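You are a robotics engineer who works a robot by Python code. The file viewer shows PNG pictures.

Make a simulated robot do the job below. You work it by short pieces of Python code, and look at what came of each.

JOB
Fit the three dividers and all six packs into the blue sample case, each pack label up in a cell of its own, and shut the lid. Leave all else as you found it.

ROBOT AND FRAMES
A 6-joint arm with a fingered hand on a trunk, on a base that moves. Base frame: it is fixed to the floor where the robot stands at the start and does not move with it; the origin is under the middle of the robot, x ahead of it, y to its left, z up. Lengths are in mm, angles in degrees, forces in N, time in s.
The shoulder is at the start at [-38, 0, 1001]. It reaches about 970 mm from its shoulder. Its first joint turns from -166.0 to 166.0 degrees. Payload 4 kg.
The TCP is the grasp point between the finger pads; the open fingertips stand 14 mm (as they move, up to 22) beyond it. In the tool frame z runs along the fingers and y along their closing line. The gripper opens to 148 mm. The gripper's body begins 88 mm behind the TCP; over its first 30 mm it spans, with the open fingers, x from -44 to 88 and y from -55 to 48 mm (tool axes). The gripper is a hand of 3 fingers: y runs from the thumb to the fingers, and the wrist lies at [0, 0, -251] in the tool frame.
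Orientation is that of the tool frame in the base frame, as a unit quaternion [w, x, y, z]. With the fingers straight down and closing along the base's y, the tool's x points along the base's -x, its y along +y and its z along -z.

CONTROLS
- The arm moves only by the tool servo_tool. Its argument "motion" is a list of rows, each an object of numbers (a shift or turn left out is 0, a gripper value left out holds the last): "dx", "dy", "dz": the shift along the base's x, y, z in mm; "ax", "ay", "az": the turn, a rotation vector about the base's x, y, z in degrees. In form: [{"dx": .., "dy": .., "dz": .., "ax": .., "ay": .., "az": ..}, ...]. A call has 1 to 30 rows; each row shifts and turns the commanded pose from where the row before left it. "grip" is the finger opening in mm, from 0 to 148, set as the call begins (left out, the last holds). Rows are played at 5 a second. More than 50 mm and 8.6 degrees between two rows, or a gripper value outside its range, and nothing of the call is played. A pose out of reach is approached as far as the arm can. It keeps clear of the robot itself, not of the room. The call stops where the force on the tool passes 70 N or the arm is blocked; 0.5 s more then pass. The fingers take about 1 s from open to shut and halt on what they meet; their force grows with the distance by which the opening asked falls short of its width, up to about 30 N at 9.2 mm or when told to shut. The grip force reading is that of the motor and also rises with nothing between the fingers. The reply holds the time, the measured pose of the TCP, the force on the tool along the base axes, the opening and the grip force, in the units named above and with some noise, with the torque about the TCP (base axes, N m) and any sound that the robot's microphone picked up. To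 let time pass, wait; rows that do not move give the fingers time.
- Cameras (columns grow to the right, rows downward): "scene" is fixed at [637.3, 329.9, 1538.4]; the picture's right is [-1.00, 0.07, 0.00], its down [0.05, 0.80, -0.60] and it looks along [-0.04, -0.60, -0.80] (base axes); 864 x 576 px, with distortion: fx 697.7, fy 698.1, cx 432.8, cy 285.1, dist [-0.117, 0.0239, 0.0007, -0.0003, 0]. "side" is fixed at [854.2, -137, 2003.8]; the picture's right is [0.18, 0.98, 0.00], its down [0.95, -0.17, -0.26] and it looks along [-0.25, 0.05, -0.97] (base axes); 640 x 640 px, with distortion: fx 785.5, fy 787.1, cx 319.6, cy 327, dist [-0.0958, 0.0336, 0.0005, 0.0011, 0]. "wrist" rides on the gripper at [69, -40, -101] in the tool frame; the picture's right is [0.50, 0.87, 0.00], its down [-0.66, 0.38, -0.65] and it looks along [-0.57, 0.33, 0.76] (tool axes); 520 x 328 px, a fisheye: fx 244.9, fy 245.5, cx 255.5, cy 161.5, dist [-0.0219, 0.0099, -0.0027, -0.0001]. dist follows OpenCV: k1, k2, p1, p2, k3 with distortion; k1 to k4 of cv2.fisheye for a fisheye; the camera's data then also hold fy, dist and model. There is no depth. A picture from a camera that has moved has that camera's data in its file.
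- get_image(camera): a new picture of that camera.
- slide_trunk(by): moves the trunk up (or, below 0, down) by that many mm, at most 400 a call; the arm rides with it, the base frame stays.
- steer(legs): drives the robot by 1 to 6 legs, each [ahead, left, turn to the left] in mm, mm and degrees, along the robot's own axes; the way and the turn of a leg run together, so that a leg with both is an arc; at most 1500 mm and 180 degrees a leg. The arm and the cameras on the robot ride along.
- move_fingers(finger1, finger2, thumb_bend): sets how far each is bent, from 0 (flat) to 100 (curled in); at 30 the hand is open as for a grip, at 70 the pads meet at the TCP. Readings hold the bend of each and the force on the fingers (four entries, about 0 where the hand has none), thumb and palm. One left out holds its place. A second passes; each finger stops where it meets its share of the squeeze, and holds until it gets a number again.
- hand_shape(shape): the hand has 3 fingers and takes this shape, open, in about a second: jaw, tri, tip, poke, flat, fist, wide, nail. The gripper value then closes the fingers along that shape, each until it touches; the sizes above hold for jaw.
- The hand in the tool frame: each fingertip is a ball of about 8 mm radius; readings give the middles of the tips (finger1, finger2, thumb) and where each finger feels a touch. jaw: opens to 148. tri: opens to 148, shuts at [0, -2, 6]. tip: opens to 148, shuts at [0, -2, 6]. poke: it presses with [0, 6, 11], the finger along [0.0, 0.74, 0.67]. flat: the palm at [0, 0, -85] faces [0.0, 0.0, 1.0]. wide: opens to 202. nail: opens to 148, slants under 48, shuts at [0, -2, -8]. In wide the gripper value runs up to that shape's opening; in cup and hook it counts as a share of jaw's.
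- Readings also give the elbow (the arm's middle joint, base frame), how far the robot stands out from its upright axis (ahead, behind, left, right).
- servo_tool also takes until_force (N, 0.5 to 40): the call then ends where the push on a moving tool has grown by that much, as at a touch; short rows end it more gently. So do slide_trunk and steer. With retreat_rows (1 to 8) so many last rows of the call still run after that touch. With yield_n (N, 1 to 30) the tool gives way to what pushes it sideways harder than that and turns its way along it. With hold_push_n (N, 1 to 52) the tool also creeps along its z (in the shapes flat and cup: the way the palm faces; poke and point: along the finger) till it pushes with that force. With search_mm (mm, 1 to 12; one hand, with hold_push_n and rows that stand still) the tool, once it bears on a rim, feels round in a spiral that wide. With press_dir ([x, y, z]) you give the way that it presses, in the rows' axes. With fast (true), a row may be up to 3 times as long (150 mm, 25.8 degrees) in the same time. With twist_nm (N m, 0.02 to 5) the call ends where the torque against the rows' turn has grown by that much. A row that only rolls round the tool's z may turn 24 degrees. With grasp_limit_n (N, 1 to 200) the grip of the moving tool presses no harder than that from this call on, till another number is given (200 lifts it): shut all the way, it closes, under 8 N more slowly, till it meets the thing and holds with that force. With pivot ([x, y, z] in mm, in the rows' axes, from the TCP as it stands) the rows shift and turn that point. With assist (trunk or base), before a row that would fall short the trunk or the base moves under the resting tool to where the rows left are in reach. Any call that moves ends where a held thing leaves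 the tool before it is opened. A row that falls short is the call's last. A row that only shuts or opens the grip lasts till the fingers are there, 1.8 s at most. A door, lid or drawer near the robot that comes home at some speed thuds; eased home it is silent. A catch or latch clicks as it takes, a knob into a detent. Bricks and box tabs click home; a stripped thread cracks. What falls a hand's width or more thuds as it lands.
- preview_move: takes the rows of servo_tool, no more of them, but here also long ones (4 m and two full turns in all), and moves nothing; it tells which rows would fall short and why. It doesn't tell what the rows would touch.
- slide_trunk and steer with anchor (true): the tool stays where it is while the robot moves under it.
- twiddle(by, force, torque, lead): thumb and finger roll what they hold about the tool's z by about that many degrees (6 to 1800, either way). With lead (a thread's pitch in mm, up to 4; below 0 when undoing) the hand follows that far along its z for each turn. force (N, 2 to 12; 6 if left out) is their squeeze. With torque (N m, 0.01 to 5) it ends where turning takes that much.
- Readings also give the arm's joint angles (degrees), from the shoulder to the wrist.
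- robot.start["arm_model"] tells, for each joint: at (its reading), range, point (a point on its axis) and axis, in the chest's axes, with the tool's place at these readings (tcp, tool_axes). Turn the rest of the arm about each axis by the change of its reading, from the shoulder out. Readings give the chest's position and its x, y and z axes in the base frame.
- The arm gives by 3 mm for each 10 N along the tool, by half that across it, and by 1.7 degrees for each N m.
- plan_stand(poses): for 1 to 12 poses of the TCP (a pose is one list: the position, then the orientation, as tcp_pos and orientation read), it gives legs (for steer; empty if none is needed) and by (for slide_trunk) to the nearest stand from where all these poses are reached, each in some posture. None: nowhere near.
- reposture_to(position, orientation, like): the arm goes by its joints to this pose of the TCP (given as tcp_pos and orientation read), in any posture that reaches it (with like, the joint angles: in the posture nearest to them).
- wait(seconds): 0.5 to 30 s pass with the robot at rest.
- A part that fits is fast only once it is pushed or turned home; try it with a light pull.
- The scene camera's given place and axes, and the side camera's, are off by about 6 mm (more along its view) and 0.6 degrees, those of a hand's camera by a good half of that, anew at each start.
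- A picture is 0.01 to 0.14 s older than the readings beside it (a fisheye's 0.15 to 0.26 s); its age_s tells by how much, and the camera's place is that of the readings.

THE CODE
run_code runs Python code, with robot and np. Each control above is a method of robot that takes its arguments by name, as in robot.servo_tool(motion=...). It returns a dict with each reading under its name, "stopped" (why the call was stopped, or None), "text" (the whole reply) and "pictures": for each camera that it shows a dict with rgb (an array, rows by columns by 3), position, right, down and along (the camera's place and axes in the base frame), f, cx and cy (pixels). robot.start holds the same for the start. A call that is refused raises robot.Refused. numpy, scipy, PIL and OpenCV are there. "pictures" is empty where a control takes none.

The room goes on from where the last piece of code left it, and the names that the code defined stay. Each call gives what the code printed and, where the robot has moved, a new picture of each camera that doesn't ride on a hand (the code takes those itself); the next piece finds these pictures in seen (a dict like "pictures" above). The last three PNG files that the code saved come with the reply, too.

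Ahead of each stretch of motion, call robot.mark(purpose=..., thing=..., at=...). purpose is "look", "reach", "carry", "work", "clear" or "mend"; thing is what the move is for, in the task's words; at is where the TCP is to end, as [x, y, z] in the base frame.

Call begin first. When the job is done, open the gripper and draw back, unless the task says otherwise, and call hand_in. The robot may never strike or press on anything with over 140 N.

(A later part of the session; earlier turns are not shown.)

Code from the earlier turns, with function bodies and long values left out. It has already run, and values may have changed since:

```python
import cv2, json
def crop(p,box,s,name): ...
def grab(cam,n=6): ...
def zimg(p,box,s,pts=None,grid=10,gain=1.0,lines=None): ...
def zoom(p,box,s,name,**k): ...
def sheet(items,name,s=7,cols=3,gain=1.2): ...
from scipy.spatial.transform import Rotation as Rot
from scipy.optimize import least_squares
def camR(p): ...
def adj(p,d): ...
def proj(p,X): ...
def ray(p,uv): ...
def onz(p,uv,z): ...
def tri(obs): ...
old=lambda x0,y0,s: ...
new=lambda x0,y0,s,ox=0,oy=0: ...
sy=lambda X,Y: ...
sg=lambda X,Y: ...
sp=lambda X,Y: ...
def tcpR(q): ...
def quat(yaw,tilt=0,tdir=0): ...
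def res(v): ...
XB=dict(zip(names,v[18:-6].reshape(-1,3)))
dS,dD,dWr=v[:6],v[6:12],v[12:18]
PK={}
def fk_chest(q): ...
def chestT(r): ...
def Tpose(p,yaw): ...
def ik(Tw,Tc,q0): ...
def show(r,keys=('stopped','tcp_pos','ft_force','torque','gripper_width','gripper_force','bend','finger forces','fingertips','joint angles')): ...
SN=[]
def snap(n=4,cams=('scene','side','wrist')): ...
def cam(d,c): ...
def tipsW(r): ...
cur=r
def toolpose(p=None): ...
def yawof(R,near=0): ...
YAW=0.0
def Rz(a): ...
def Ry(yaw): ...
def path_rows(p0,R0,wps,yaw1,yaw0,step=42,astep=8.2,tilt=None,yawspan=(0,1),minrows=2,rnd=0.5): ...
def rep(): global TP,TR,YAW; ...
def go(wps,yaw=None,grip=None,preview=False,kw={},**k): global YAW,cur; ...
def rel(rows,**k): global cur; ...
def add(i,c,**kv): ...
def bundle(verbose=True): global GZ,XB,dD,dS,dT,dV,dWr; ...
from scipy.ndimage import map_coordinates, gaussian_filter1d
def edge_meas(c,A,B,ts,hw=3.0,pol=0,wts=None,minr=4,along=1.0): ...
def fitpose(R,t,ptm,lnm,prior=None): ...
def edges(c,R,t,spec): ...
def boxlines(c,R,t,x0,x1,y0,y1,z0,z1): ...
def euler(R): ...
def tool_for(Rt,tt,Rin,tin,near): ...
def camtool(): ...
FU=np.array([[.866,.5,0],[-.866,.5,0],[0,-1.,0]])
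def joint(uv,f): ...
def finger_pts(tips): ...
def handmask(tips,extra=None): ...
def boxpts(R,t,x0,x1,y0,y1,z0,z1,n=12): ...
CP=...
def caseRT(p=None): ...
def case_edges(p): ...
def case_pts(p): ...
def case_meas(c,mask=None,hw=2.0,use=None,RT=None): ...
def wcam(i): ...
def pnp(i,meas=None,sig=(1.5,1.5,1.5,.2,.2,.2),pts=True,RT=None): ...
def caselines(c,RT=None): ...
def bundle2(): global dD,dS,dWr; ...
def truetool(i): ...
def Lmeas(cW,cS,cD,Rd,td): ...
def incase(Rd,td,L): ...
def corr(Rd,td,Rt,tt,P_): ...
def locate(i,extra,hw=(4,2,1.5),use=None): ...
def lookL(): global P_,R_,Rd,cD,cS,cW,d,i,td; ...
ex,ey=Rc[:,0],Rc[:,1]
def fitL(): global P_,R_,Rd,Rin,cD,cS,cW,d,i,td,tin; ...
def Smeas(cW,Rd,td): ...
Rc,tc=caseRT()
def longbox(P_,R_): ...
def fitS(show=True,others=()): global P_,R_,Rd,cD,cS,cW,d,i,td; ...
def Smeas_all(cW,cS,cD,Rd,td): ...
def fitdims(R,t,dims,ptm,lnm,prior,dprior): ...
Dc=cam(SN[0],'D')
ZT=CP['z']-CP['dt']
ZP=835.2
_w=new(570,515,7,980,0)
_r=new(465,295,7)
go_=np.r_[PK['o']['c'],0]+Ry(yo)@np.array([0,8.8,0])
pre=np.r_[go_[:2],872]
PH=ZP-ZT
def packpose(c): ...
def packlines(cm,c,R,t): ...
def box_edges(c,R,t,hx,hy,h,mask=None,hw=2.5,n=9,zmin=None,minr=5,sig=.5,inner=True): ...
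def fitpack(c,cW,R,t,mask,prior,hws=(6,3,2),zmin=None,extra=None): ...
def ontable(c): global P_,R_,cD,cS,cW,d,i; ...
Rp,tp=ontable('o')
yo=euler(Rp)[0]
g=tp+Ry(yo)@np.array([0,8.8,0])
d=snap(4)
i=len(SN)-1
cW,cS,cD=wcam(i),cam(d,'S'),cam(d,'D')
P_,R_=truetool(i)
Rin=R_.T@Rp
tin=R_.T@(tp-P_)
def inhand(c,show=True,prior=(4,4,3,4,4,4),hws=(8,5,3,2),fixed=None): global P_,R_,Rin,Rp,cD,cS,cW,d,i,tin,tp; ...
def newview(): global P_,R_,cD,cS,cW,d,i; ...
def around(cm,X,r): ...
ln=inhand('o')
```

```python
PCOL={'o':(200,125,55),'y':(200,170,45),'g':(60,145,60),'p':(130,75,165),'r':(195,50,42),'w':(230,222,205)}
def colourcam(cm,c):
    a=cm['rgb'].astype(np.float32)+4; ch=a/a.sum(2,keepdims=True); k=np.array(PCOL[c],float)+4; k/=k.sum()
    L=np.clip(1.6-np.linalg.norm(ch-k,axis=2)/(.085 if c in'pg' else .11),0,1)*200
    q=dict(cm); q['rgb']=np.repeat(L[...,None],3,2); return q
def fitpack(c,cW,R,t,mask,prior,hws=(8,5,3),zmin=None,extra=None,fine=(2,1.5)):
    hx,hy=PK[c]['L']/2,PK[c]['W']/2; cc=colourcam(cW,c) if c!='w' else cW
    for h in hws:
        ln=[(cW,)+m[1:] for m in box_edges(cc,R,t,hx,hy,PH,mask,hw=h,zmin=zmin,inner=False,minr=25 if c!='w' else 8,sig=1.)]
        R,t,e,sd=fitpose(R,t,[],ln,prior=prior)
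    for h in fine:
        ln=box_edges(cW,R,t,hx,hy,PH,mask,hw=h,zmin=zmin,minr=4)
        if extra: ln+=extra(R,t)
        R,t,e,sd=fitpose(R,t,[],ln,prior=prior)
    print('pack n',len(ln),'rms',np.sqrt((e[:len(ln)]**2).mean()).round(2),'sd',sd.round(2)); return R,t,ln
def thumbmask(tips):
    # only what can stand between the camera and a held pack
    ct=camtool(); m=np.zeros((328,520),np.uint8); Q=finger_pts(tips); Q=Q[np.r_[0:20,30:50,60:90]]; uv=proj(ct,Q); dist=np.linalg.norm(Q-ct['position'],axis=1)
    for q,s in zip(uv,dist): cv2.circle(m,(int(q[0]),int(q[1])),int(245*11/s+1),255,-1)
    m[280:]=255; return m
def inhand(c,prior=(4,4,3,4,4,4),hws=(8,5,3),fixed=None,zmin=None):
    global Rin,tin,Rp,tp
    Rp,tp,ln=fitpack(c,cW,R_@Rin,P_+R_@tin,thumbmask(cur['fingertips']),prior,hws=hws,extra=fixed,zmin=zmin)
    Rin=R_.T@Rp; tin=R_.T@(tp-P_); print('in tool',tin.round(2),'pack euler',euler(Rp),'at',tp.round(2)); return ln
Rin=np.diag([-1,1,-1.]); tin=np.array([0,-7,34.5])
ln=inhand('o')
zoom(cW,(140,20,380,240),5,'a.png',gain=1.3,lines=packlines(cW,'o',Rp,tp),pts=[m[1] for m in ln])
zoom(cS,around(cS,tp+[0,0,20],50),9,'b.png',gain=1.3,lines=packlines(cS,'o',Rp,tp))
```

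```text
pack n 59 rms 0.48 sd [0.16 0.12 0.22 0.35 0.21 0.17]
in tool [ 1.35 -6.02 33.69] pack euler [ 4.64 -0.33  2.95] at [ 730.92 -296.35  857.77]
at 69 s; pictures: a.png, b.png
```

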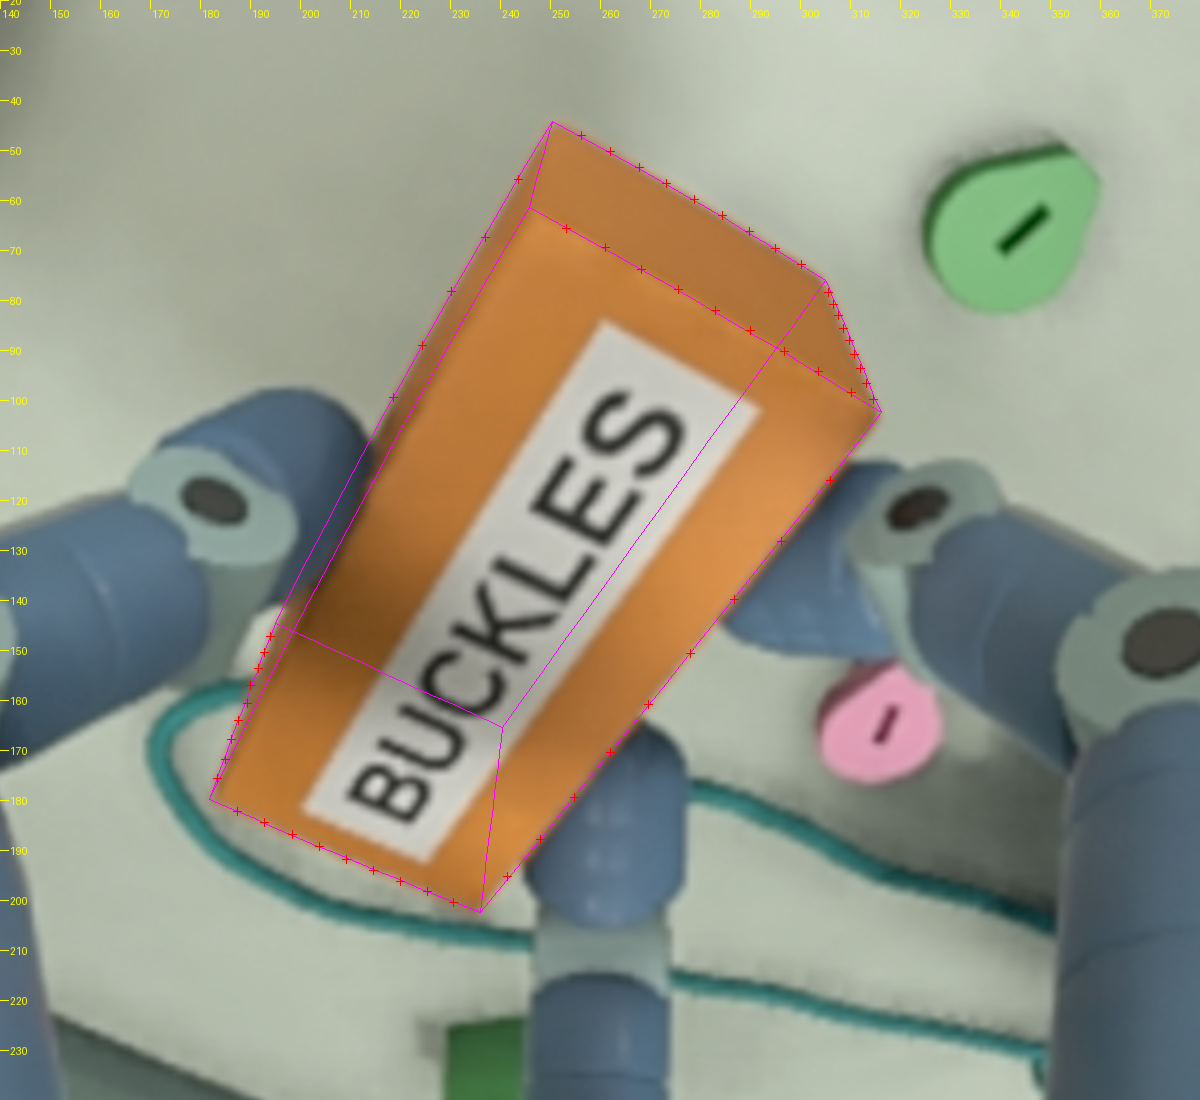

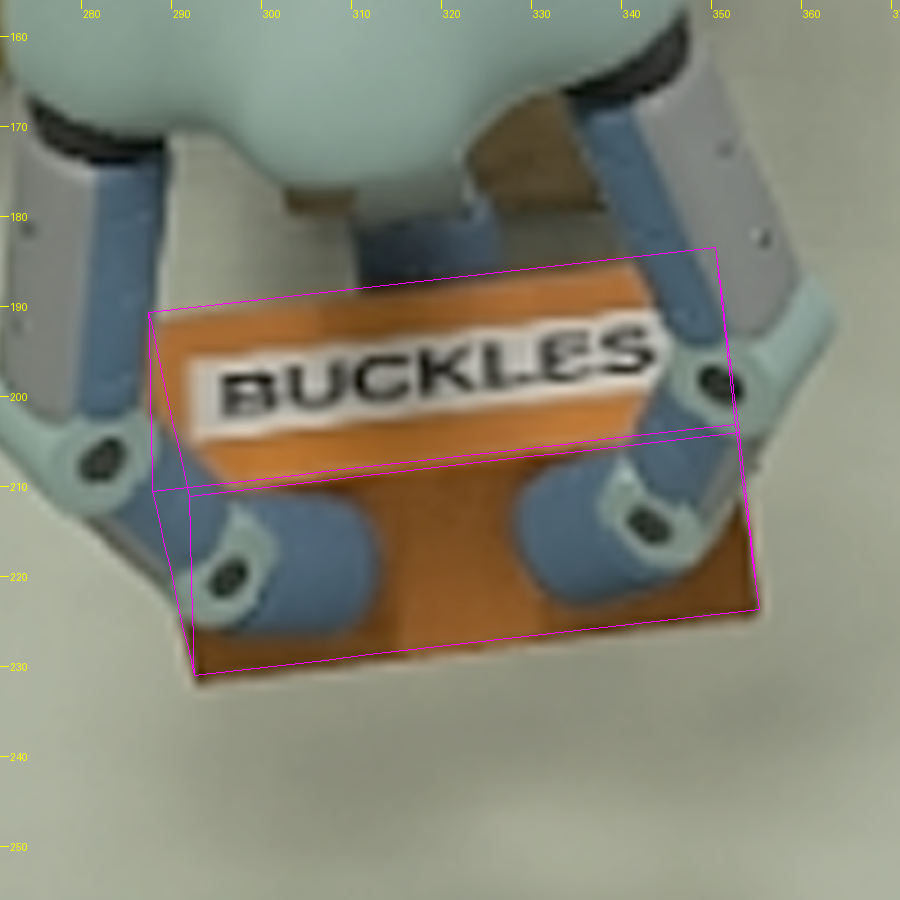

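```python
CELL={'w':(29.1,-67.35),'o':(29.1,8.95),'p':(29.1,76.3),'y':(-21.3,-67.35),'r':(-21.3,8.95),'g':(-21.3,76.3)}
def hand_spheres(tips):
    S=[(q,10.5) for q in finger_pts(tips)]
    for a_ in range(30,390,60):
        u=np.array([np.cos(np.radians(a_)),np.sin(np.radians(a_)),0]); S+=[(u*36+[0,0,-100],18),(u*26+[0,0,-125],18)]
    S+=[(np.array([0,0,z]),38) for z in(-150,-180,-210)]+[(np.array([76,-44,-108.]),20),(np.array([50,-29,-140.]),10)]
    return np.array([s for s,_ in S]),np.array([r for _,r in S])
def boxdist(X,R,t,lo,hi):
    q=(X-t)@R; return np.linalg.norm(np.maximum(np.maximum(np.array(lo)-q,q-np.array(hi)),0),axis=1)
def lidboxes(ang=111.0):
    Rc,tc=caseRT(); u=np.array([-np.cos(np.radians(ang)),0,np.sin(np.radians(ang))]); n=np.array([np.sin(np.radians(ang)),0,np.cos(np.radians(ang))])
    R=Rc@np.stack([u,[0,1,0],n],1); t=tc+Rc@np.array([94.8,0,107.3])
    return {'lidtop':(R,t,(-110,-105.5,15.5),(0,105.5,18.5)),'lidfront':(R,t,(-3,-105.5,0),(0,105.5,18.5)),'lidback':(R,t,(-110,-105.5,0),(-107,105.5,18.5)),
      'lidm':(R,t,(-110,-105.5,0),(0,-102.5,18.5)),'lidp':(R,t,(-110,102.5,0),(0,105.5,18.5)),'handle':(R,t,(0,-20,9),(16,20,19))}
def clearance(P,R,tips,extra=None,held=None):
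    Q,rad=hand_spheres(tips); X=P+Q@R.T
    if held is not None: X=np.r_[X,P+held@R.T]; rad=np.r_[rad,np.zeros(len(held))]
    B=dict(lidboxes()); B.update(extra or {})
    return {k:round(float((boxdist(X,*b)-rad).min()),1) for k,b in B.items()}
def pathclear(wps,yaw,tips,tilt=None,held=None,extra=None,start=None,**k):
    P,R=start or toolpose(); rows=path_rows(P,R,wps,yaw,yawof(R,YAW),tilt=tilt,**k); best={}
    for r in rows:
        for _ in range(3):
            P=P+np.array([r['dx'],r['dy'],r['dz']])/3; R=Rot.from_rotvec(np.radians([r['ax'],r['ay'],r['az']])/3).as_matrix()@R
            for kk,v in clearance(P,R,tips,extra,held).items(): best[kk]=min(best.get(kk,1e9),v)
    print(len(rows),'rows; least room',best)
def packpts(c): return boxpts(Rin,tin,-PK[c]['L']/2,PK[c]['L']/2,-PK[c]['W']/2,PK[c]['W']/2,0,PH,n=5)
def target(c,z,Rt,near): return tool_for(Rt,tc+Rc@np.array([*CELL[c],z]),Rin,tin,near)
Rt=Rc@Rz(-90)
p,y,tl=target('o',-15,Rt,-93); print(p,y,tl,clearance(p,Rot.from_rotvec(np.radians(tl)).as_matrix()@Ry(y),cur['fingertips']))
p,y,tl=target('o',12,Rt,-93)
wp=[[680,-200,895],[690,-40,890],p]
pathclear(wp,y,cur['fingertips'],tl,packpts('o'),yawspan=(0,.9))
```

```text
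[727.70244776 -23.63150605 844.90528004] -93.17917994088376 [0.2873366  2.65424949 0.00325071] {'lidtop': 11.0, 'lidfront': 1.8, 'lidback': -2.5, 'lidm': 55.3, 'lidp': 40.9, 'handle': 10.7}
15 rows; least room {'lidtop': 20.6, 'lidfront': 20.3, 'lidback': 9.9, 'lidm': 34.2, 'lidp': 43.8, 'handle': 22.1}
at 69 s; pictures: none, as the robot has not moved
```

```python
robot.mark(purpose='carry',thing='BUCKLES pack',at=[float(x) for x in p])
go(wp,yaw=y,tilt=tl,yawspan=(0,.9))
INCASE=[]
def divboxes():
    return [boxpts(Rc@Rz(90),tc+Rc@np.array([CP['sx'],0,-23]),-102,102,-1.3,1.3,0,29.5,n=20)]+[boxpts(Rc,tc+Rc@np.array([0,CP[k],-23]),-52,52,-1.3,1.3,0,29.5) for k in('s1','s2')]
def div_lines():
    zt=6.3; L=[((CP['sx'],-101,zt),(CP['sx'],101,zt))]+[((-51,CP[k],zt),(51,CP[k],zt)) for k in('s1','s2')]
    return [(tc+Rc@np.array(a),tc+Rc@np.array(b)) for a,b in L]
def cellbox(c):
    hx,hy=(PK[c]['W']/2,PK[c]['L']/2) if c!='g' else (PK[c]['L']/2,PK[c]['W']/2)
    return boxpts(Rc,tc+Rc@np.array([*CELL[c],-23.3]),-hx,hx,-hy,hy,0,PH,n=5)
def overcell(c,zmin=None,refit=True):
    global cW,P_,R_,Rp,tp
    newview(); ln=inhand(c,prior=(1,1,1,1,1,1),hws=(3,),zmin=zmin) if refit else []
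    m=locate(i,[packpts(c)]+[(o-P_)@R_ for o in divboxes()+[cellbox(k) for k in INCASE]],hw=(5,3,2,1.5))
    cW=wcam(i); P_,R_=truetool(i); Rp=R_@Rin; tp=P_+R_@tin; report(c)
    zoom(cW,(60,0,460,280),3.6,'a.png',gain=1.3,lines=packlines(cW,c,Rp,tp)+caselines(cW)+[proj(cW,np.linspace(A,B,25)) for A,B in div_lines()],pts=[q for _,q in m])
    zoom(cS,around(cS,tp+[0,0,10],62),8,'b.png',gain=1.3,lines=packlines(cS,c,Rp,tp))
def report(c):
    q=Rc.T@(tp-tc); e=euler(Rc.T@Rp); Rl=Rc.T@Rp
    print('pack bottom in case frame',q.round(2),'off cell',(q[:2]-CELL[c]).round(2),'yaw',e[0],'lean(x,y)',np.degrees(Rl[:2,2]).round(2))
overcell('o')
```

```text
t 72.0 stop: None | TP [726.31 -23.03 869.92] yaw -93.19 ztilt [-2.95  0.22] | read [726.2, -22.2, 870.5] F [-0.3, -0.3, -0.9] T [-0.02, -0.02, 0.01] w 43.3 gf 14.5
   tips [[15.9, 16.1, 2.7], [-17.4, 16.1, 2.8], [0.5, -30.9, 5.7]] bend [64.0, 63.0, 58.0] ff [7.3, 7.4, 0.0, 0.1, 14.5, 0.0] q [-13.9, 18.9, 0.0, 98.8, -2.0, 54.2, 18.4]
   >> ['touch: [[15.6, 10.4, 4.5], [-17.4, 11.8, 3.2], [0.6, -25.9, 6.8]]', "joints allow a turn about the tool's z of: [150.0, -190.0]"]
pack n 54 rms 0.87 sd [0.15 0.21 0.23 0.49 0.21 0.23]
in tool [ 1.84 -6.64 32.59] pack euler [-94.07  -0.02  -0.62] at [718.12 -20.7  837.73]
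view 29 n 46 rms 0.24 dV [-1.46 -0.08  0.24 -0.15 -0.05 -0.07]
pack bottom in case frame [25.75  8.69 11.23] off cell [-3.35 -0.26] yaw -90.65 lean(x,y) [0.61 0.19]
at 72 s; pictures: scene, side, a.png, b.png
```

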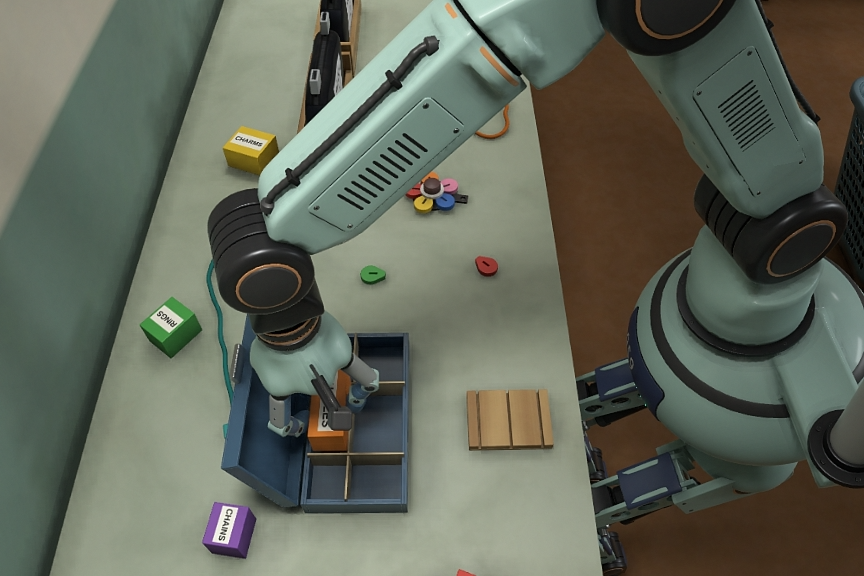

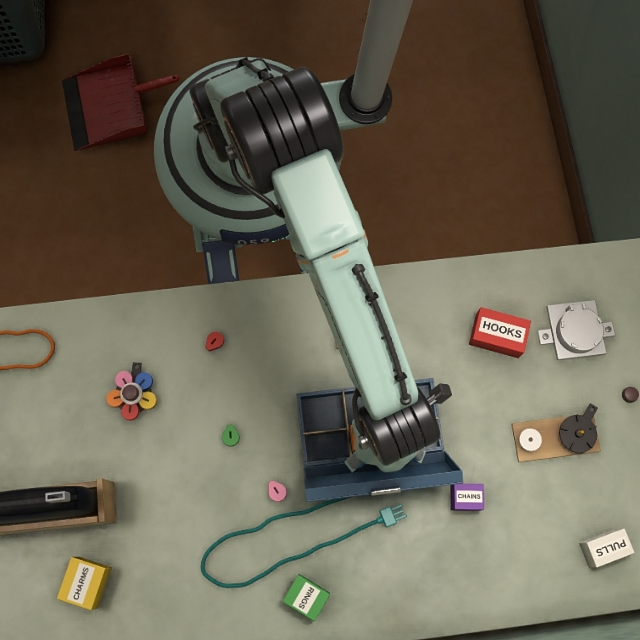

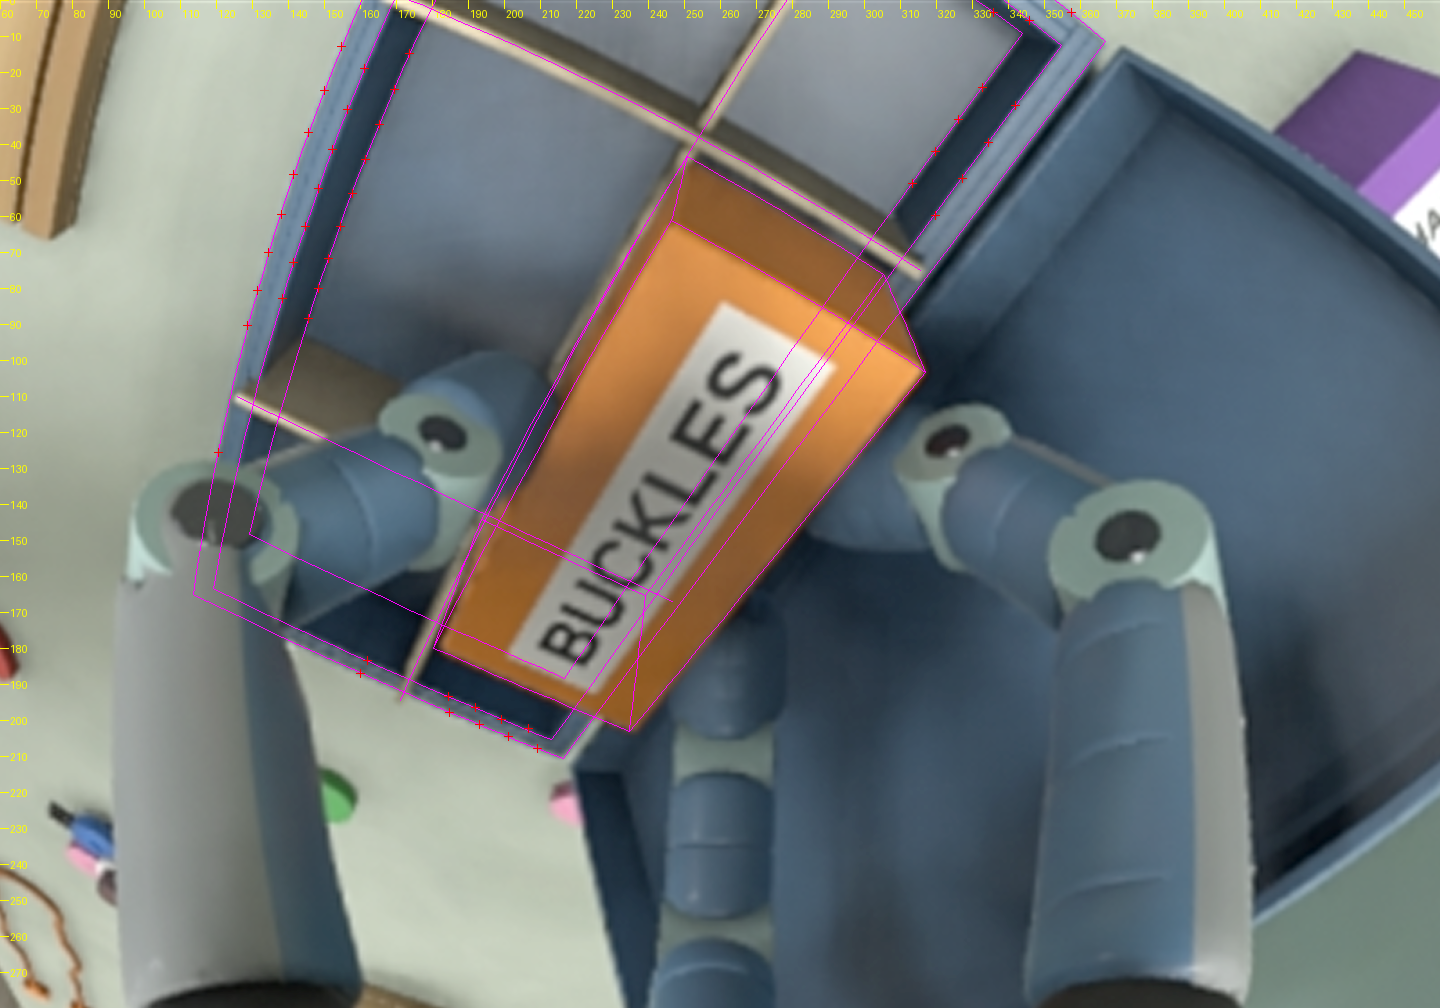

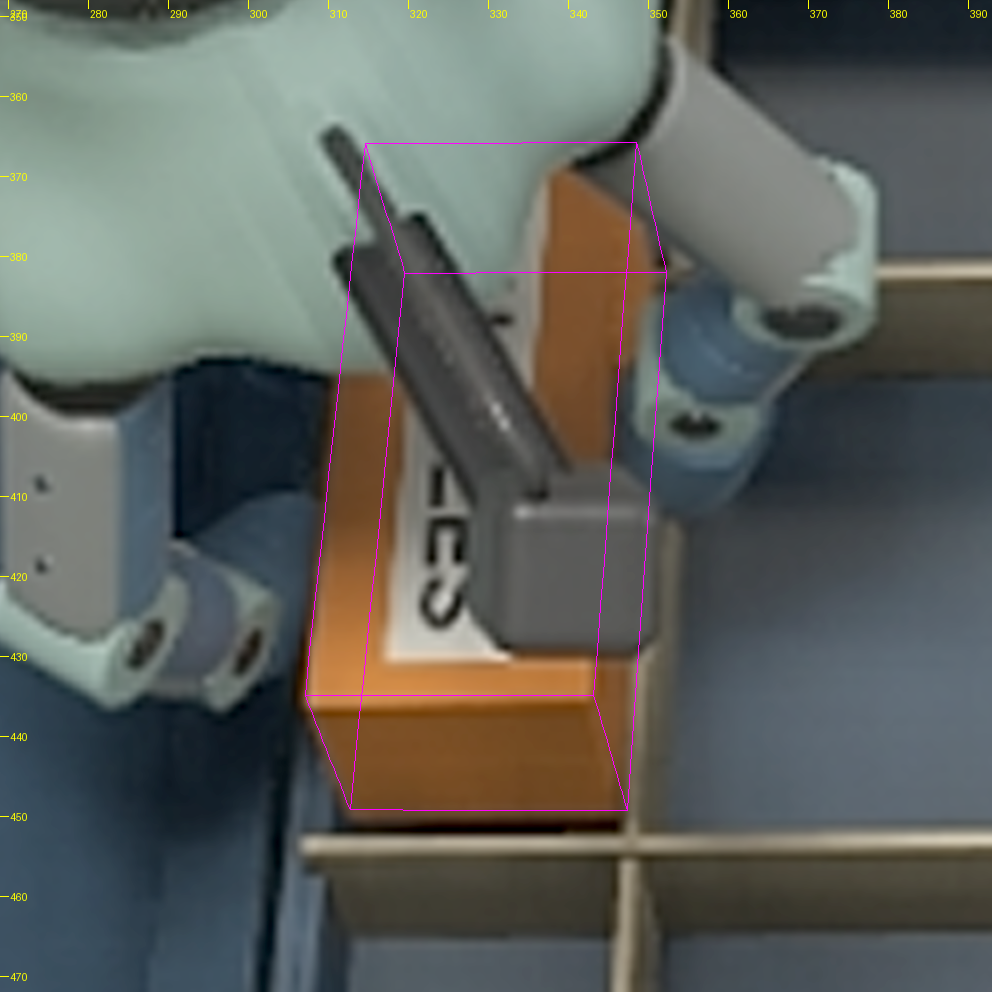

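```python
def ridge_meas(c,A,B,ts,mask=None,hw=3.0):
    img=c['rgb'].astype(np.float32); L=img[...,0]*.6+img[...,1]*.4; out=[]
    for t in ts:
        X=A+(B-A)*t; uv=proj(c,[X,X+(B-A)*1e-3]); tg=uv[1]-uv[0]; tg/=np.linalg.norm(tg); n=np.array([-tg[1],tg[0]]); uv=uv[0]
        if not(6<uv[0]<img.shape[1]-7 and 6<uv[1]<img.shape[0]-7): continue
        if mask is not None and mask[int(uv[1]),int(uv[0])]: continue
        wpx=max(np.linalg.norm(proj(c,X+np.cross((B-A)/np.linalg.norm(B-A),[0,0,1])*2.5)[0]-uv),1.6)
        s=np.arange(-hw-wpx-2,hw+wpx+2,.1); pr=0
        for o in(-1,0,1):
            q=(uv+np.outer(s,n)+o*tg).astype(np.float32); pr=pr+cv2.remap(L,q[None,:,0],q[None,:,1],cv2.INTER_CUBIC)[0]/3
        g=gaussian_filter1d(pr,4,order=1)*10; best=None
        for w_ in np.arange(max(wpx*.7,1.6),max(wpx*1.3,2.8),.2):
            k=int(round(w_*5)); sc=np.minimum(np.roll(g,k),-np.roll(g,-k))+.25*(np.roll(g,k)-np.roll(g,-k)); sc[np.abs(s)>hw]=-1e9; j=sc.argmax()
            if best is None or sc[j]>best[0]: best=(sc[j],s[j],min(g[j-k],-g[j+k]))
        if best[2]>9: out.append(uv+n*best[1])
    return out
# where the dividers' tops are, from the fixed cameras' clear view
dv=SN[26]; out={}
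for nm,(A,B) in zip(('L','1','2'),div_lines()):
    ms=[(cm,uv) for cm in(cam(dv,'S'),cam(dv,'D')) for uv in ridge_meas(cm,A,B,np.linspace(.05,.95,24),hw=2)]
    nrm=ex if nm=='L' else ey
    def f(v):
        a_=A+nrm*v[0]+[0,0,v[2]]; b_=B+nrm*v[1]+[0,0,v[2]]
        return np.r_[[np.cross(a_-cm['position'],b_-cm['position'])@ray(cm,uv)/np.linalg.norm(np.cross(a_-cm['position'],b_-cm['position']))*cm['f']/.25 for cm,uv in ms],v[2]/.25]
    s=least_squares(f,np.zeros(3),loss='soft_l1'); print(nm,len(ms),s.x.round(2),np.sqrt((s.fun**2).mean()).round(2)); out[nm]=(A+nrm*s.x[0]+[0,0,s.x[2]],B+nrm*s.x[1]+[0,0,s.x[2]])
DIVL=out
def locate2(i,held,others,hw=(5,3,2,1.5)):
    tips=SN[i]['r']['fingertips']; P0,R0=truetool(i)
    mk1=handmask(tips,held+[(o-P0)@R0 for o in others]); mk2=handmask(tips,held+[(o-P0)@R0 for o in others+divboxes()])
    Rc,tc=caseRT(); E=case_edges(CP); c0=adj(SN[i]['W'],dWr)
    for h in hw:
        c=wcam(i); ms=[(tc+Rc@E[k][0],tc+Rc@E[k][1],uv,.5) for k,uv in case_meas(c,mk2,hw=h)]
        for A,B in DIVL.values(): ms+=[(A,B,uv,.5) for uv in ridge_meas(c,A,B,np.linspace(.04,.96,18),mk1,hw=h+.5)]
        A=np.array([m[0] for m in ms]);B=np.array([m[1] for m in ms]); rc=np.array([camR(c0).T@ray(c0,m[2]) for m in ms])
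        def f(v):
            c=adj(SN[i]['W'],dWr+v); n=np.cross(A-c['position'],B-c['position'])
            return np.r_[v/[1.3,1.3,1.3,.15,.15,.15],(n*(rc@camR(c).T)).sum(1)/np.linalg.norm(n,axis=1)*c['f']/.5]
        s=least_squares(f,dV[i],loss='soft_l1'); dV[i]=s.x
    print('view',i,'n',len(ms),'rms',np.sqrt((s.fun[6:]**2).mean()).round(2),'dV',s.x.round(2),'sd',np.sqrt(np.diag(np.linalg.inv(s.jac.T@s.jac)))[:3].round(2)); return [m[2] for m in ms]
def fixed_edges(c,cm,R,t,hw=2.5,zmin=None):
    cc=colourcam(cm,c)['rgb'][...,0] if c!='w' else (cm['rgb'].min(2)>120)*(cm['rgb'][...,0].astype(int)>cm['rgb'][...,2])*200
    ctr=proj(cm,t+R@[0,0,PH/2])[0]; out=[]
    for m in box_edges(cm,R,t,PK[c]['L']/2,PK[c]['W']/2,PH,None,hw=hw,zmin=zmin,minr=4,sig=.3):
        uv=m[1]; u=(ctr-uv)/np.linalg.norm(ctr-uv); a_=uv+u*2.2; b_=uv-u*2.5
        if cc[int(round(a_[1])),int(round(a_[0]))]>120: out.append(m)
    return out
def overcell(c,zmin=None,new=True,usecams=('S',)):
    global cW,P_,R_,Rp,tp,Rin,tin
    if new: newview()
    inhand(c,prior=(1,1,1,1,1,1),hws=(3,),zmin=zmin)
    m=locate2(i,[packpts(c)],[cellbox(k) for k in INCASE])
    cW=wcam(i); P_,R_=truetool(i); Rp=R_@Rin; tp=P_+R_@tin; report(c)
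    fx=lambda R,t:[q for k in usecams for q in fixed_edges(c,{'S':cS,'D':cD}[k],R,t,zmin=zmin)]
    ln=inhand(c,prior=(2,2,2,1,1,1),hws=(),fixed=fx,zmin=zmin); report(c)
    zoom(cW,(60,0,460,280),3.6,'a.png',gain=1.3,lines=packlines(cW,c,Rp,tp)+[proj(cW,np.linspace(A,B,25)) for A,B in DIVL.values()],pts=m+[q[1] for q in ln if q[0] is cW])
    zoom(cS,around(cS,tp+[0,0,10],62),8,'b.png',gain=1.3,lines=packlines(cS,c,Rp,tp),pts=[q[1] for q in ln if q[0] is cS])
overcell('o',new=False)
```

```text
L 48 [-0.15 -0.09  0.15] 0.28
1 48 [-0.08 -0.05 -0.05] 0.27
2 48 [-0.34 -0.27 -0.15] 0.28
pack n 54 rms 0.87 sd [0.15 0.21 0.23 0.49 0.21 0.23]
in tool [ 1.84 -6.63 32.58] pack euler [-94.04  -0.19  -0.6 ] at [716.86 -21.84 837.77]
view 29 n 65 rms 0.26 dV [-1.22 -0.39  0.09 -0.21 -0.09 -0.08] sd [0.41 0.33 0.2 ]
pack bottom in case frame [25.77  8.92 11.23] off cell [-3.33 -0.03] yaw -90.66 lean(x,y) [0.61 0.25]
pack n 86 rms 1.57 sd [0.15 0.18 0.21 0.37 0.2  0.18]
in tool [ 1.58 -6.35 33.  ] pack euler [-94.01  -0.71  -0.74] at [717.14 -21.88 837.33]
pack bottom in case frame [26.03  8.66 10.8 ] off cell [-3.07 -0.29] yaw -90.62 lean(x,y) [0.74 0.7 ]
at 72 s; pictures: a.png, b.png
```

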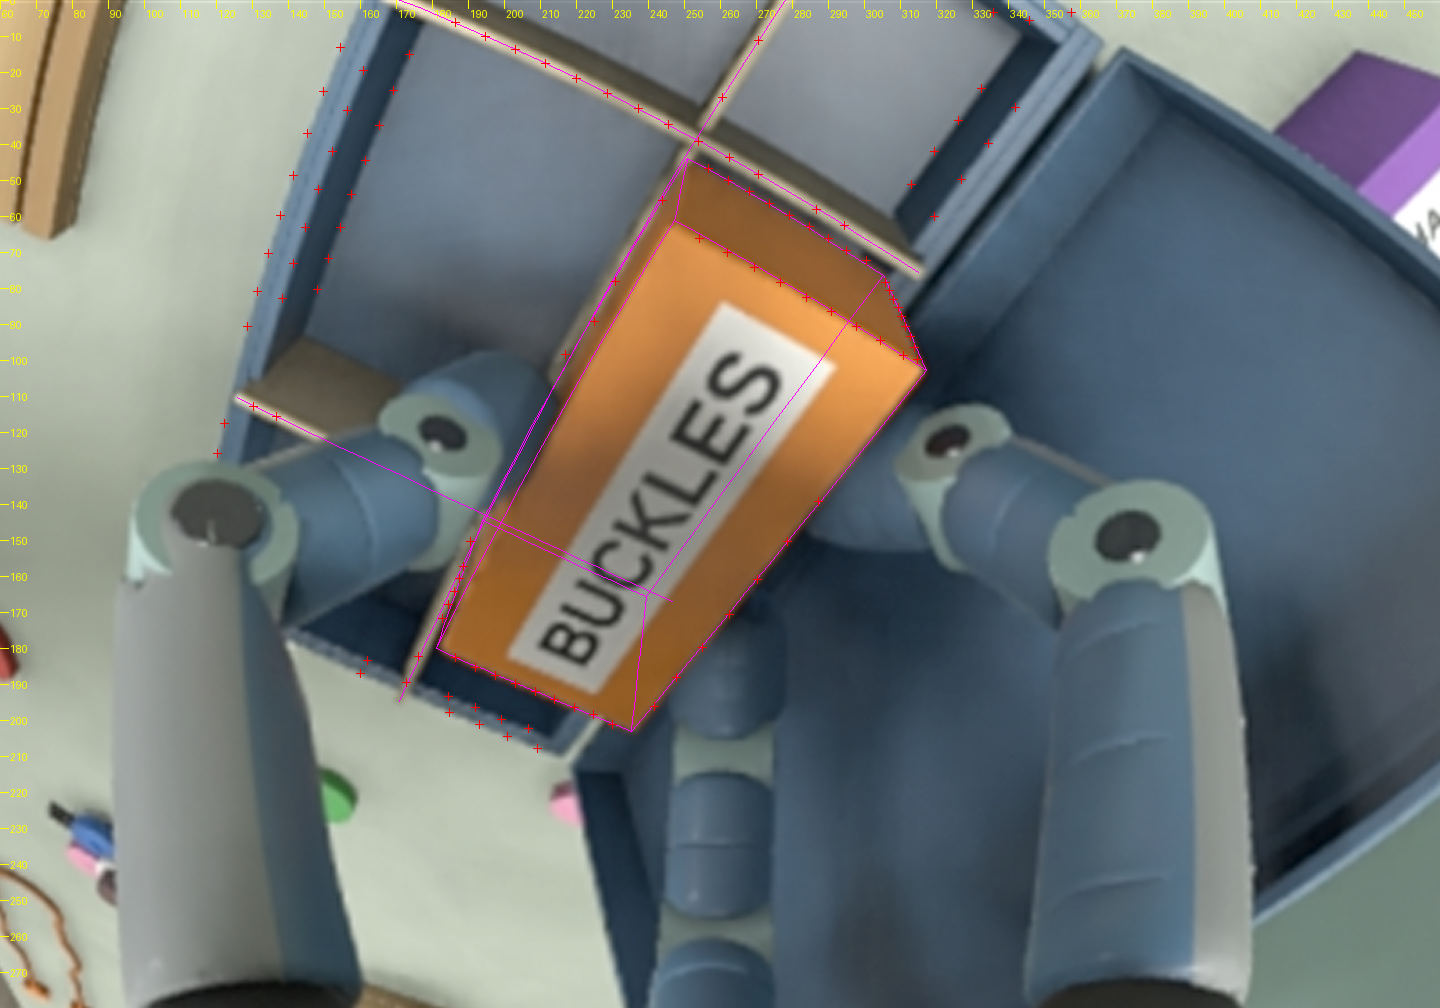

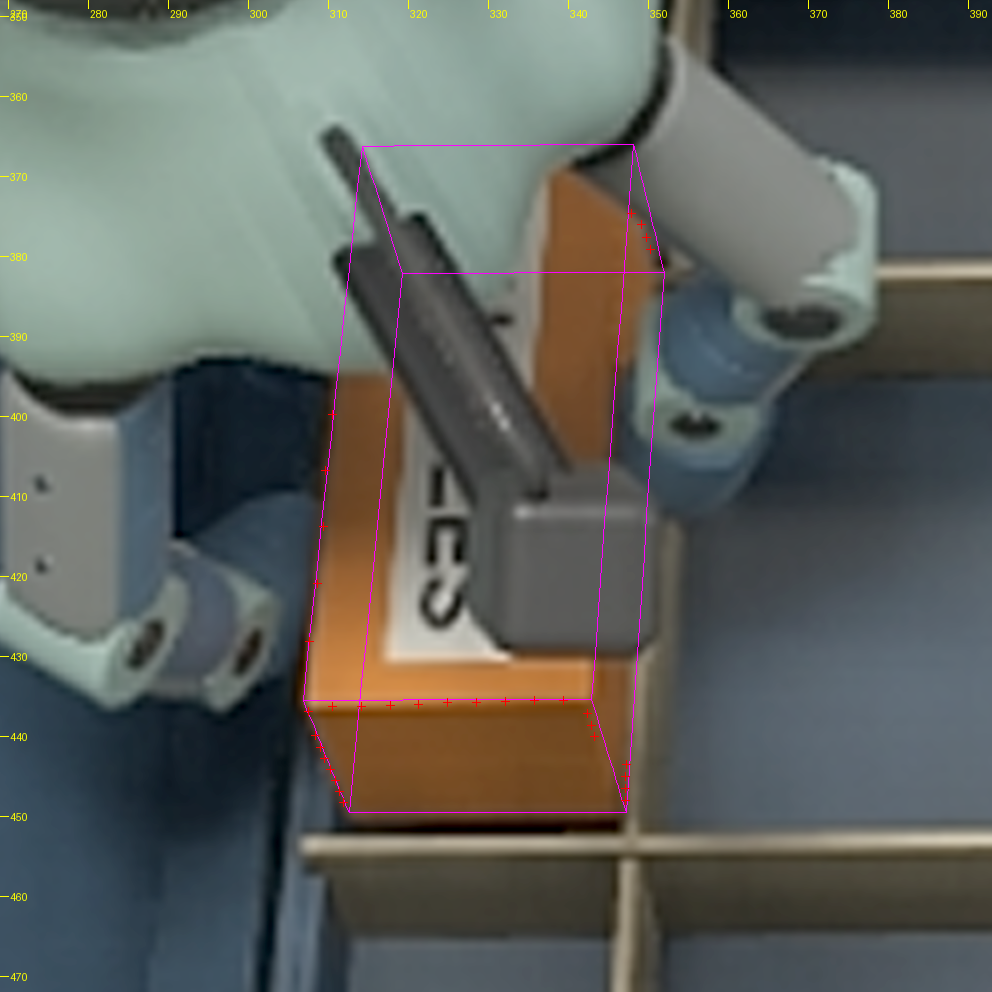

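```python
def insert(c,Rt,zend,bias=(0,0),lean=.6,zmid=8.0):
    dp,da=corr(Rp,tp,Rt,tc+Rc@np.array([CELL[c][0]+bias[0],CELL[c][1]+bias[1],zmid]),P_)
    da=da*[lean,lean,1]; dR=Rot.from_rotvec(np.radians(da)).as_matrix(); dp=tc+Rc@np.array([CELL[c][0]+bias[0],CELL[c][1]+bias[1],zmid])+dR@(P_-tp)-P_
    print(dp.round(2),da.round(2)); rows=[np.r_[dp*[.6,.6,.4],da*.6],np.r_[dp*[.4,.4,.6],da*.4]]
    z=zmid
    while z>zend+.01:
        s=min(2 if z>-1 else 3.5,z-zend); rows.append([0,0,-s]); z-=s
    rel(rows+[[0,0,0]],until_force=2.5)
insert('o',Rt,-11,bias=(0,-.7))
overcell('o',zmin=tc[2]+9)
```

```text
[ 2.79 -0.73 -2.75] [ 0.39 -0.47  0.62]
t 74.4 stop: None | TP [728.28 -22.92 849.89] yaw -92.60 ztilt [-2.43  0.69] | read [729.3, -23.4, 848.7] F [-0.2, 0.4, -0.4] T [-0.04, 0.0, 0.02] w 43.4 gf 14.0
   tips [[15.9, 16.1, 2.7], [-17.4, 16.1, 2.8], [0.3, -31.8, 5.8]] bend [64.0, 63.0, 58.0] ff [7.5, 7.2, 0.0, 0.0, 14.9, 0.0] q [-13.5, 20.6, 0.0, 99.8, -1.6, 50.8, 17.2]
   >> ['touch: [[15.9, 11.4, 3.4], [-16.1, 9.5, 3.6], [-0.4, -26.9, 6.1]]', "joints allow a turn about the tool's z of: [150.0, -190.0]"]
pack n 32 rms 0.45 sd [0.42 0.34 0.45 0.64 0.41 0.3 ]
in tool [ 0.74 -6.01 33.26] pack euler [-93.33  -0.46   0.13] at [720.91 -21.51 816.94]
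view 30 n 70 rms 0.39 dV [ 0.16 -0.32  1.43 -0.22 -0.06 -0.11] sd [0.31 0.25 0.17]
pack bottom in case frame [ 30.32   8.19 -10.6 ] off cell [ 1.22 -0.76] yaw -89.88 lean(x,y) [-0.15  0.71]
pack n 51 rms 1.1 sd [0.33 0.32 0.34 0.58 0.29 0.19]
in tool [ 1.25 -5.9  32.71] pack euler [-92.88  -0.27   0.92] at [721.54 -22.1  816.47]
pack bottom in case frame [ 30.44   8.71 -10.06] off cell [ 1.34 -0.24] yaw -89.49 lean(x,y) [-0.93  0.26]
at 74 s; pictures: scene, side, a.png, b.png
```

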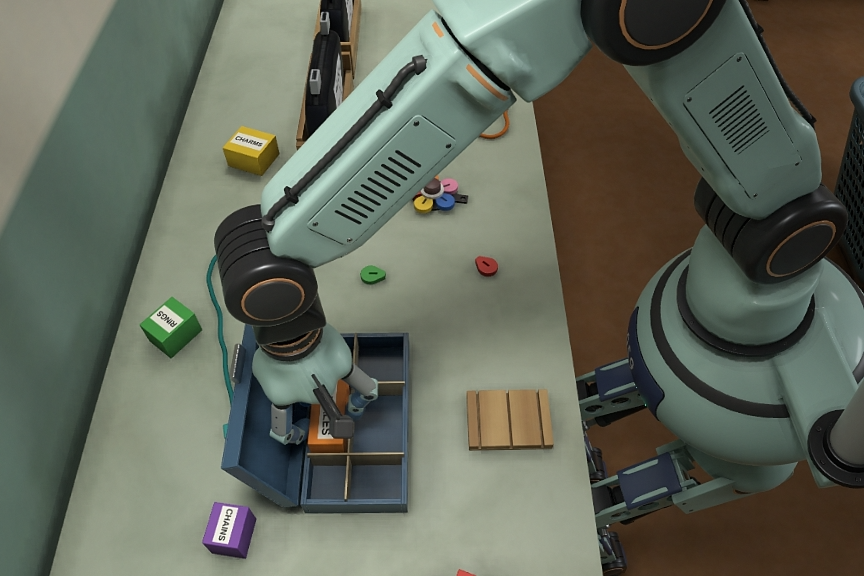

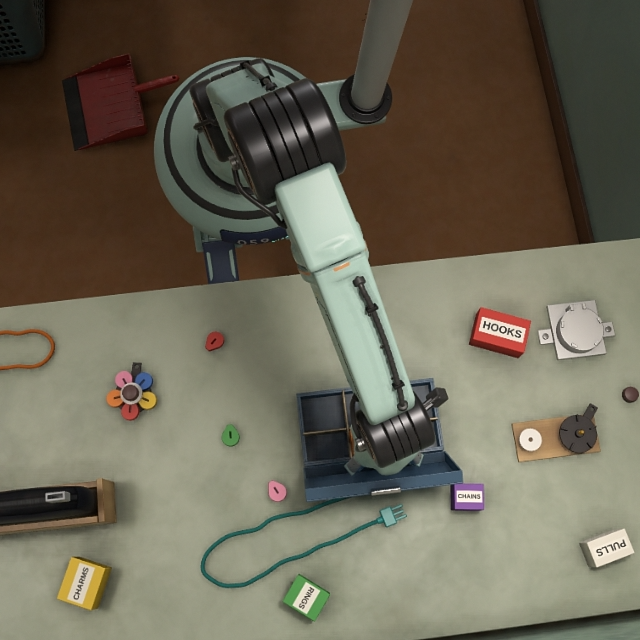

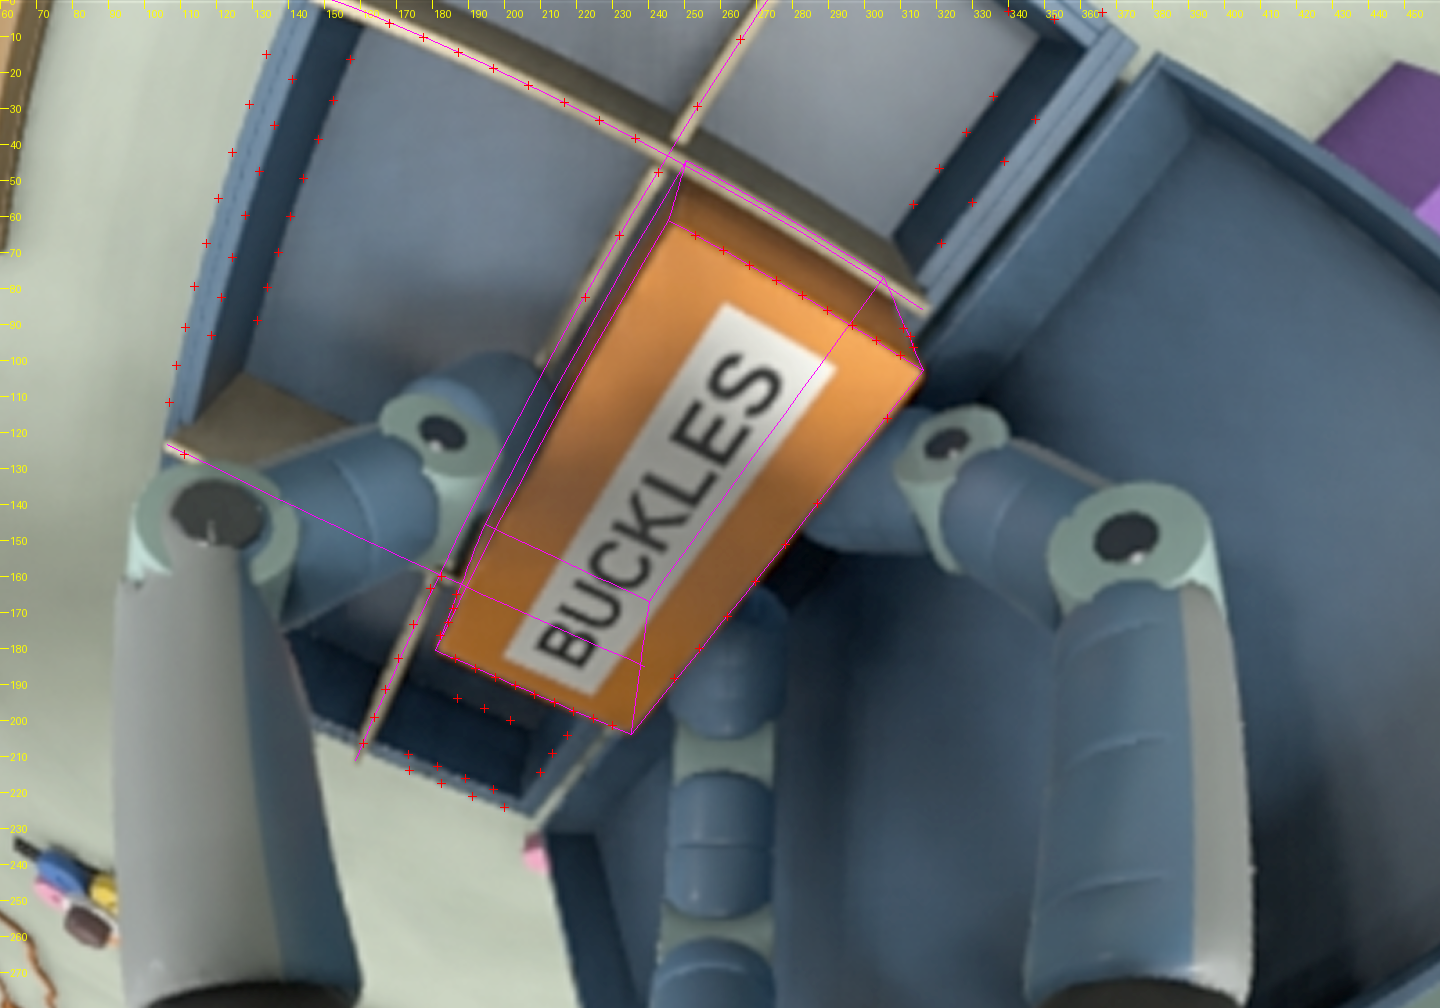

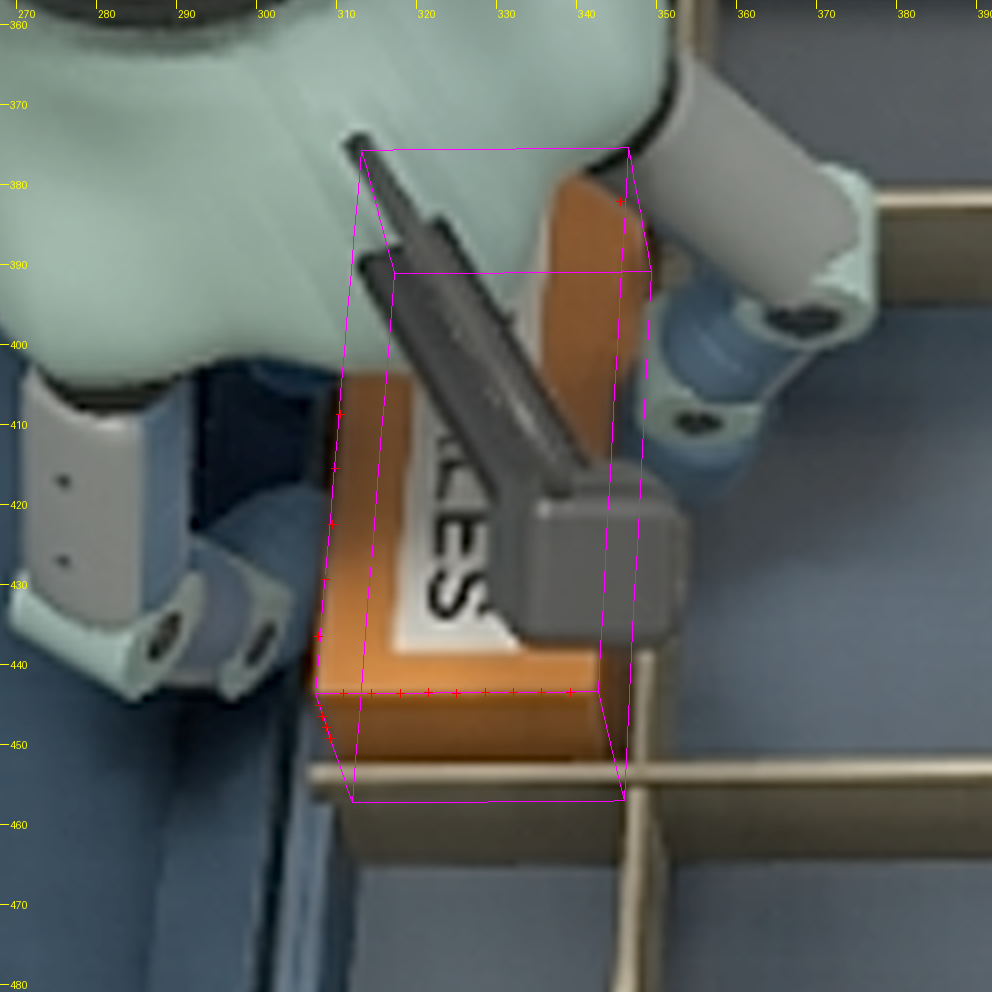

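```python
def hand_spheres(tips):
    S=[(q,10.5) for q in finger_pts(tips)]
    for a_ in range(0,360,10):
        u=np.array([np.cos(np.radians(a_)),np.sin(np.radians(a_)),0]); r_=40 if a_%60==30 else (36 if a_%60==0 else 38.5)
        S+=[(u*r_+[0,0,z],8) for z in(-96,-104,-112)]+[(u*(r_-6)+[0,0,-126],8),(u*22+[0,0,-95],8)]
    S+=[(np.array([0,0,z]),38) for z in(-150,-180,-210)]+[(np.array([76,-44,-108.]),20),(np.array([50,-29,-140.]),10)]
    return np.array([s for s,_ in S]),np.array([r for _,r in S])
def tips_at(w): return FU*(8+w/2)+[0,0,6]
def tiltR(mag,dirn): # hand leans (wrist moves) toward world direction dirn
    return Rot.from_rotvec(np.radians(mag)*np.array([-np.sin(np.radians(dirn)),np.cos(np.radians(dirn)),0])).as_matrix()
pc=np.r_[PK['p']['c'],ZP-8]; print(Rc.T@(pc-tc))
for psi,t_,w_ in((78.8,37,70),(-11.2,43,76),(-101.2,37,70),(-191.2,43,76)):
    print('psi',psi)
    for mag in(0,6,9,12,15):
        row=[]
        for dirn in(0,30,45,60,87,110):
            R=tiltR(mag,dirn)@Ry(psi); P=pc-R@np.array([0,-8,4.5]); row.append(min(clearance(P,R,tips_at(w_)).values()))
        print('  ',mag,row)
```

```text
[127.87108444 129.73119797   0.66600514]
psi 78.8
   0 [-10.5, -10.5, -10.5, -10.5, -10.5, -10.5]
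   6 [-10.5, -10.5, -10.5, -10.5, -10.5, -10.5]
   9 [-10.5, -10.5, -10.5, -10.5, -10.5, -10.5]
   12 [-10.5, -10.5, -10.5, -10.5, -10.5, -10.5]
   15 [-8.7, -10.5, -10.5, -10.5, -10.5, -10.5]
psi -11.2
   0 [-7.9, -7.9, -7.9, -7.9, -7.9, -7.9]
   6 [-0.7, 1.2, 1.1, 1.1, 0.5, -2.2]
   9 [1.3, 6.6, 6.6, 6.5, 4.5, -0.4]
   12 [5.1, 12.0, 12.0, 12.0, 5.8, -0.3]
   15 [7.7, 14.9, 17.4, 14.9, 6.9, -0.1]
psi -101.2
   0 [-8.0, -8.0, -8.0, -8.0, -8.0, -8.0]
   6 [-3.4, -1.9, -1.3, -2.4, -4.4, -6.6]
   9 [0.7, 3.4, 3.6, 2.1, 0.5, -3.0]
   12 [5.7, 8.8, 8.6, 7.3, 5.4, 0.8]
   15 [10.9, 14.3, 13.9, 12.7, 10.3, 4.7]
psi -191.2
   0 [-10.5, -10.5, -10.5, -10.5, -10.5, -10.5]
   6 [-10.5, -10.5, -10.5, -10.5, -10.5, -10.5]
   9 [-10.5, -10.5, -10.5, -10.5, -10.5, -10.5]
   12 [-10.5, -10.5, -10.5, -10.5, -10.5, -10.5]
   15 [-10.5, -10.5, -10.2, -9.7, -9.9, -10.5]
at 74 s; pictures: none, as the robot has not moved
```

```python
def tips3(rf,rt): return FU*np.array([rf,rf,rt])[:,None]+[0,0,6]
for psi,t_,rf in((-11.2,43,14.4),(-101.2,37,18)):
    print('psi',psi); yc=rf/2-8-t_/2; rt=t_+16-rf/2
    for mag in(0,3,5,7):
        row=[]
        for dirn in(0,30,45,60,87):
            R=tiltR(mag,dirn)@Ry(psi); P=pc-R@np.array([0,yc,5]); row.append(min(clearance(P,R,tips3(rf+9,rt+9)).values()))
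        print('  ',mag,row)
R=tiltR(5,20)@Ry(-3.4); P=tc+Rc@np.array([29.1,76.3,-8+PH-8])-R@np.array([0,-22.3,5]); print(clearance(P,R,tips3(22,58)))
```

```text
psi -11.2
   0 [4.0, 4.0, 4.0, 4.0, 4.0]
   3 [6.1, 8.2, 8.9, 9.3, 8.6]
   5 [8.2, 11.2, 12.2, 12.3, 9.7]
   7 [10.7, 14.3, 15.5, 14.0, 10.5]
psi -101.2
   0 [-6.2, -6.2, -6.2, -6.2, -6.2]
   3 [-1.7, -1.1, -0.9, -0.9, -2.7]
   5 [1.8, 2.5, 2.7, 2.0, -0.6]
   7 [5.3, 6.1, 6.3, 5.1, 2.0]
{'lidtop': 13.2, 'lidfront': 14.3, 'lidback': 2.7, 'lidm': 133.8, 'lidp': 0.8, 'handle': 60.6}
at 74 s; pictures: none, as the robot has not moved
```

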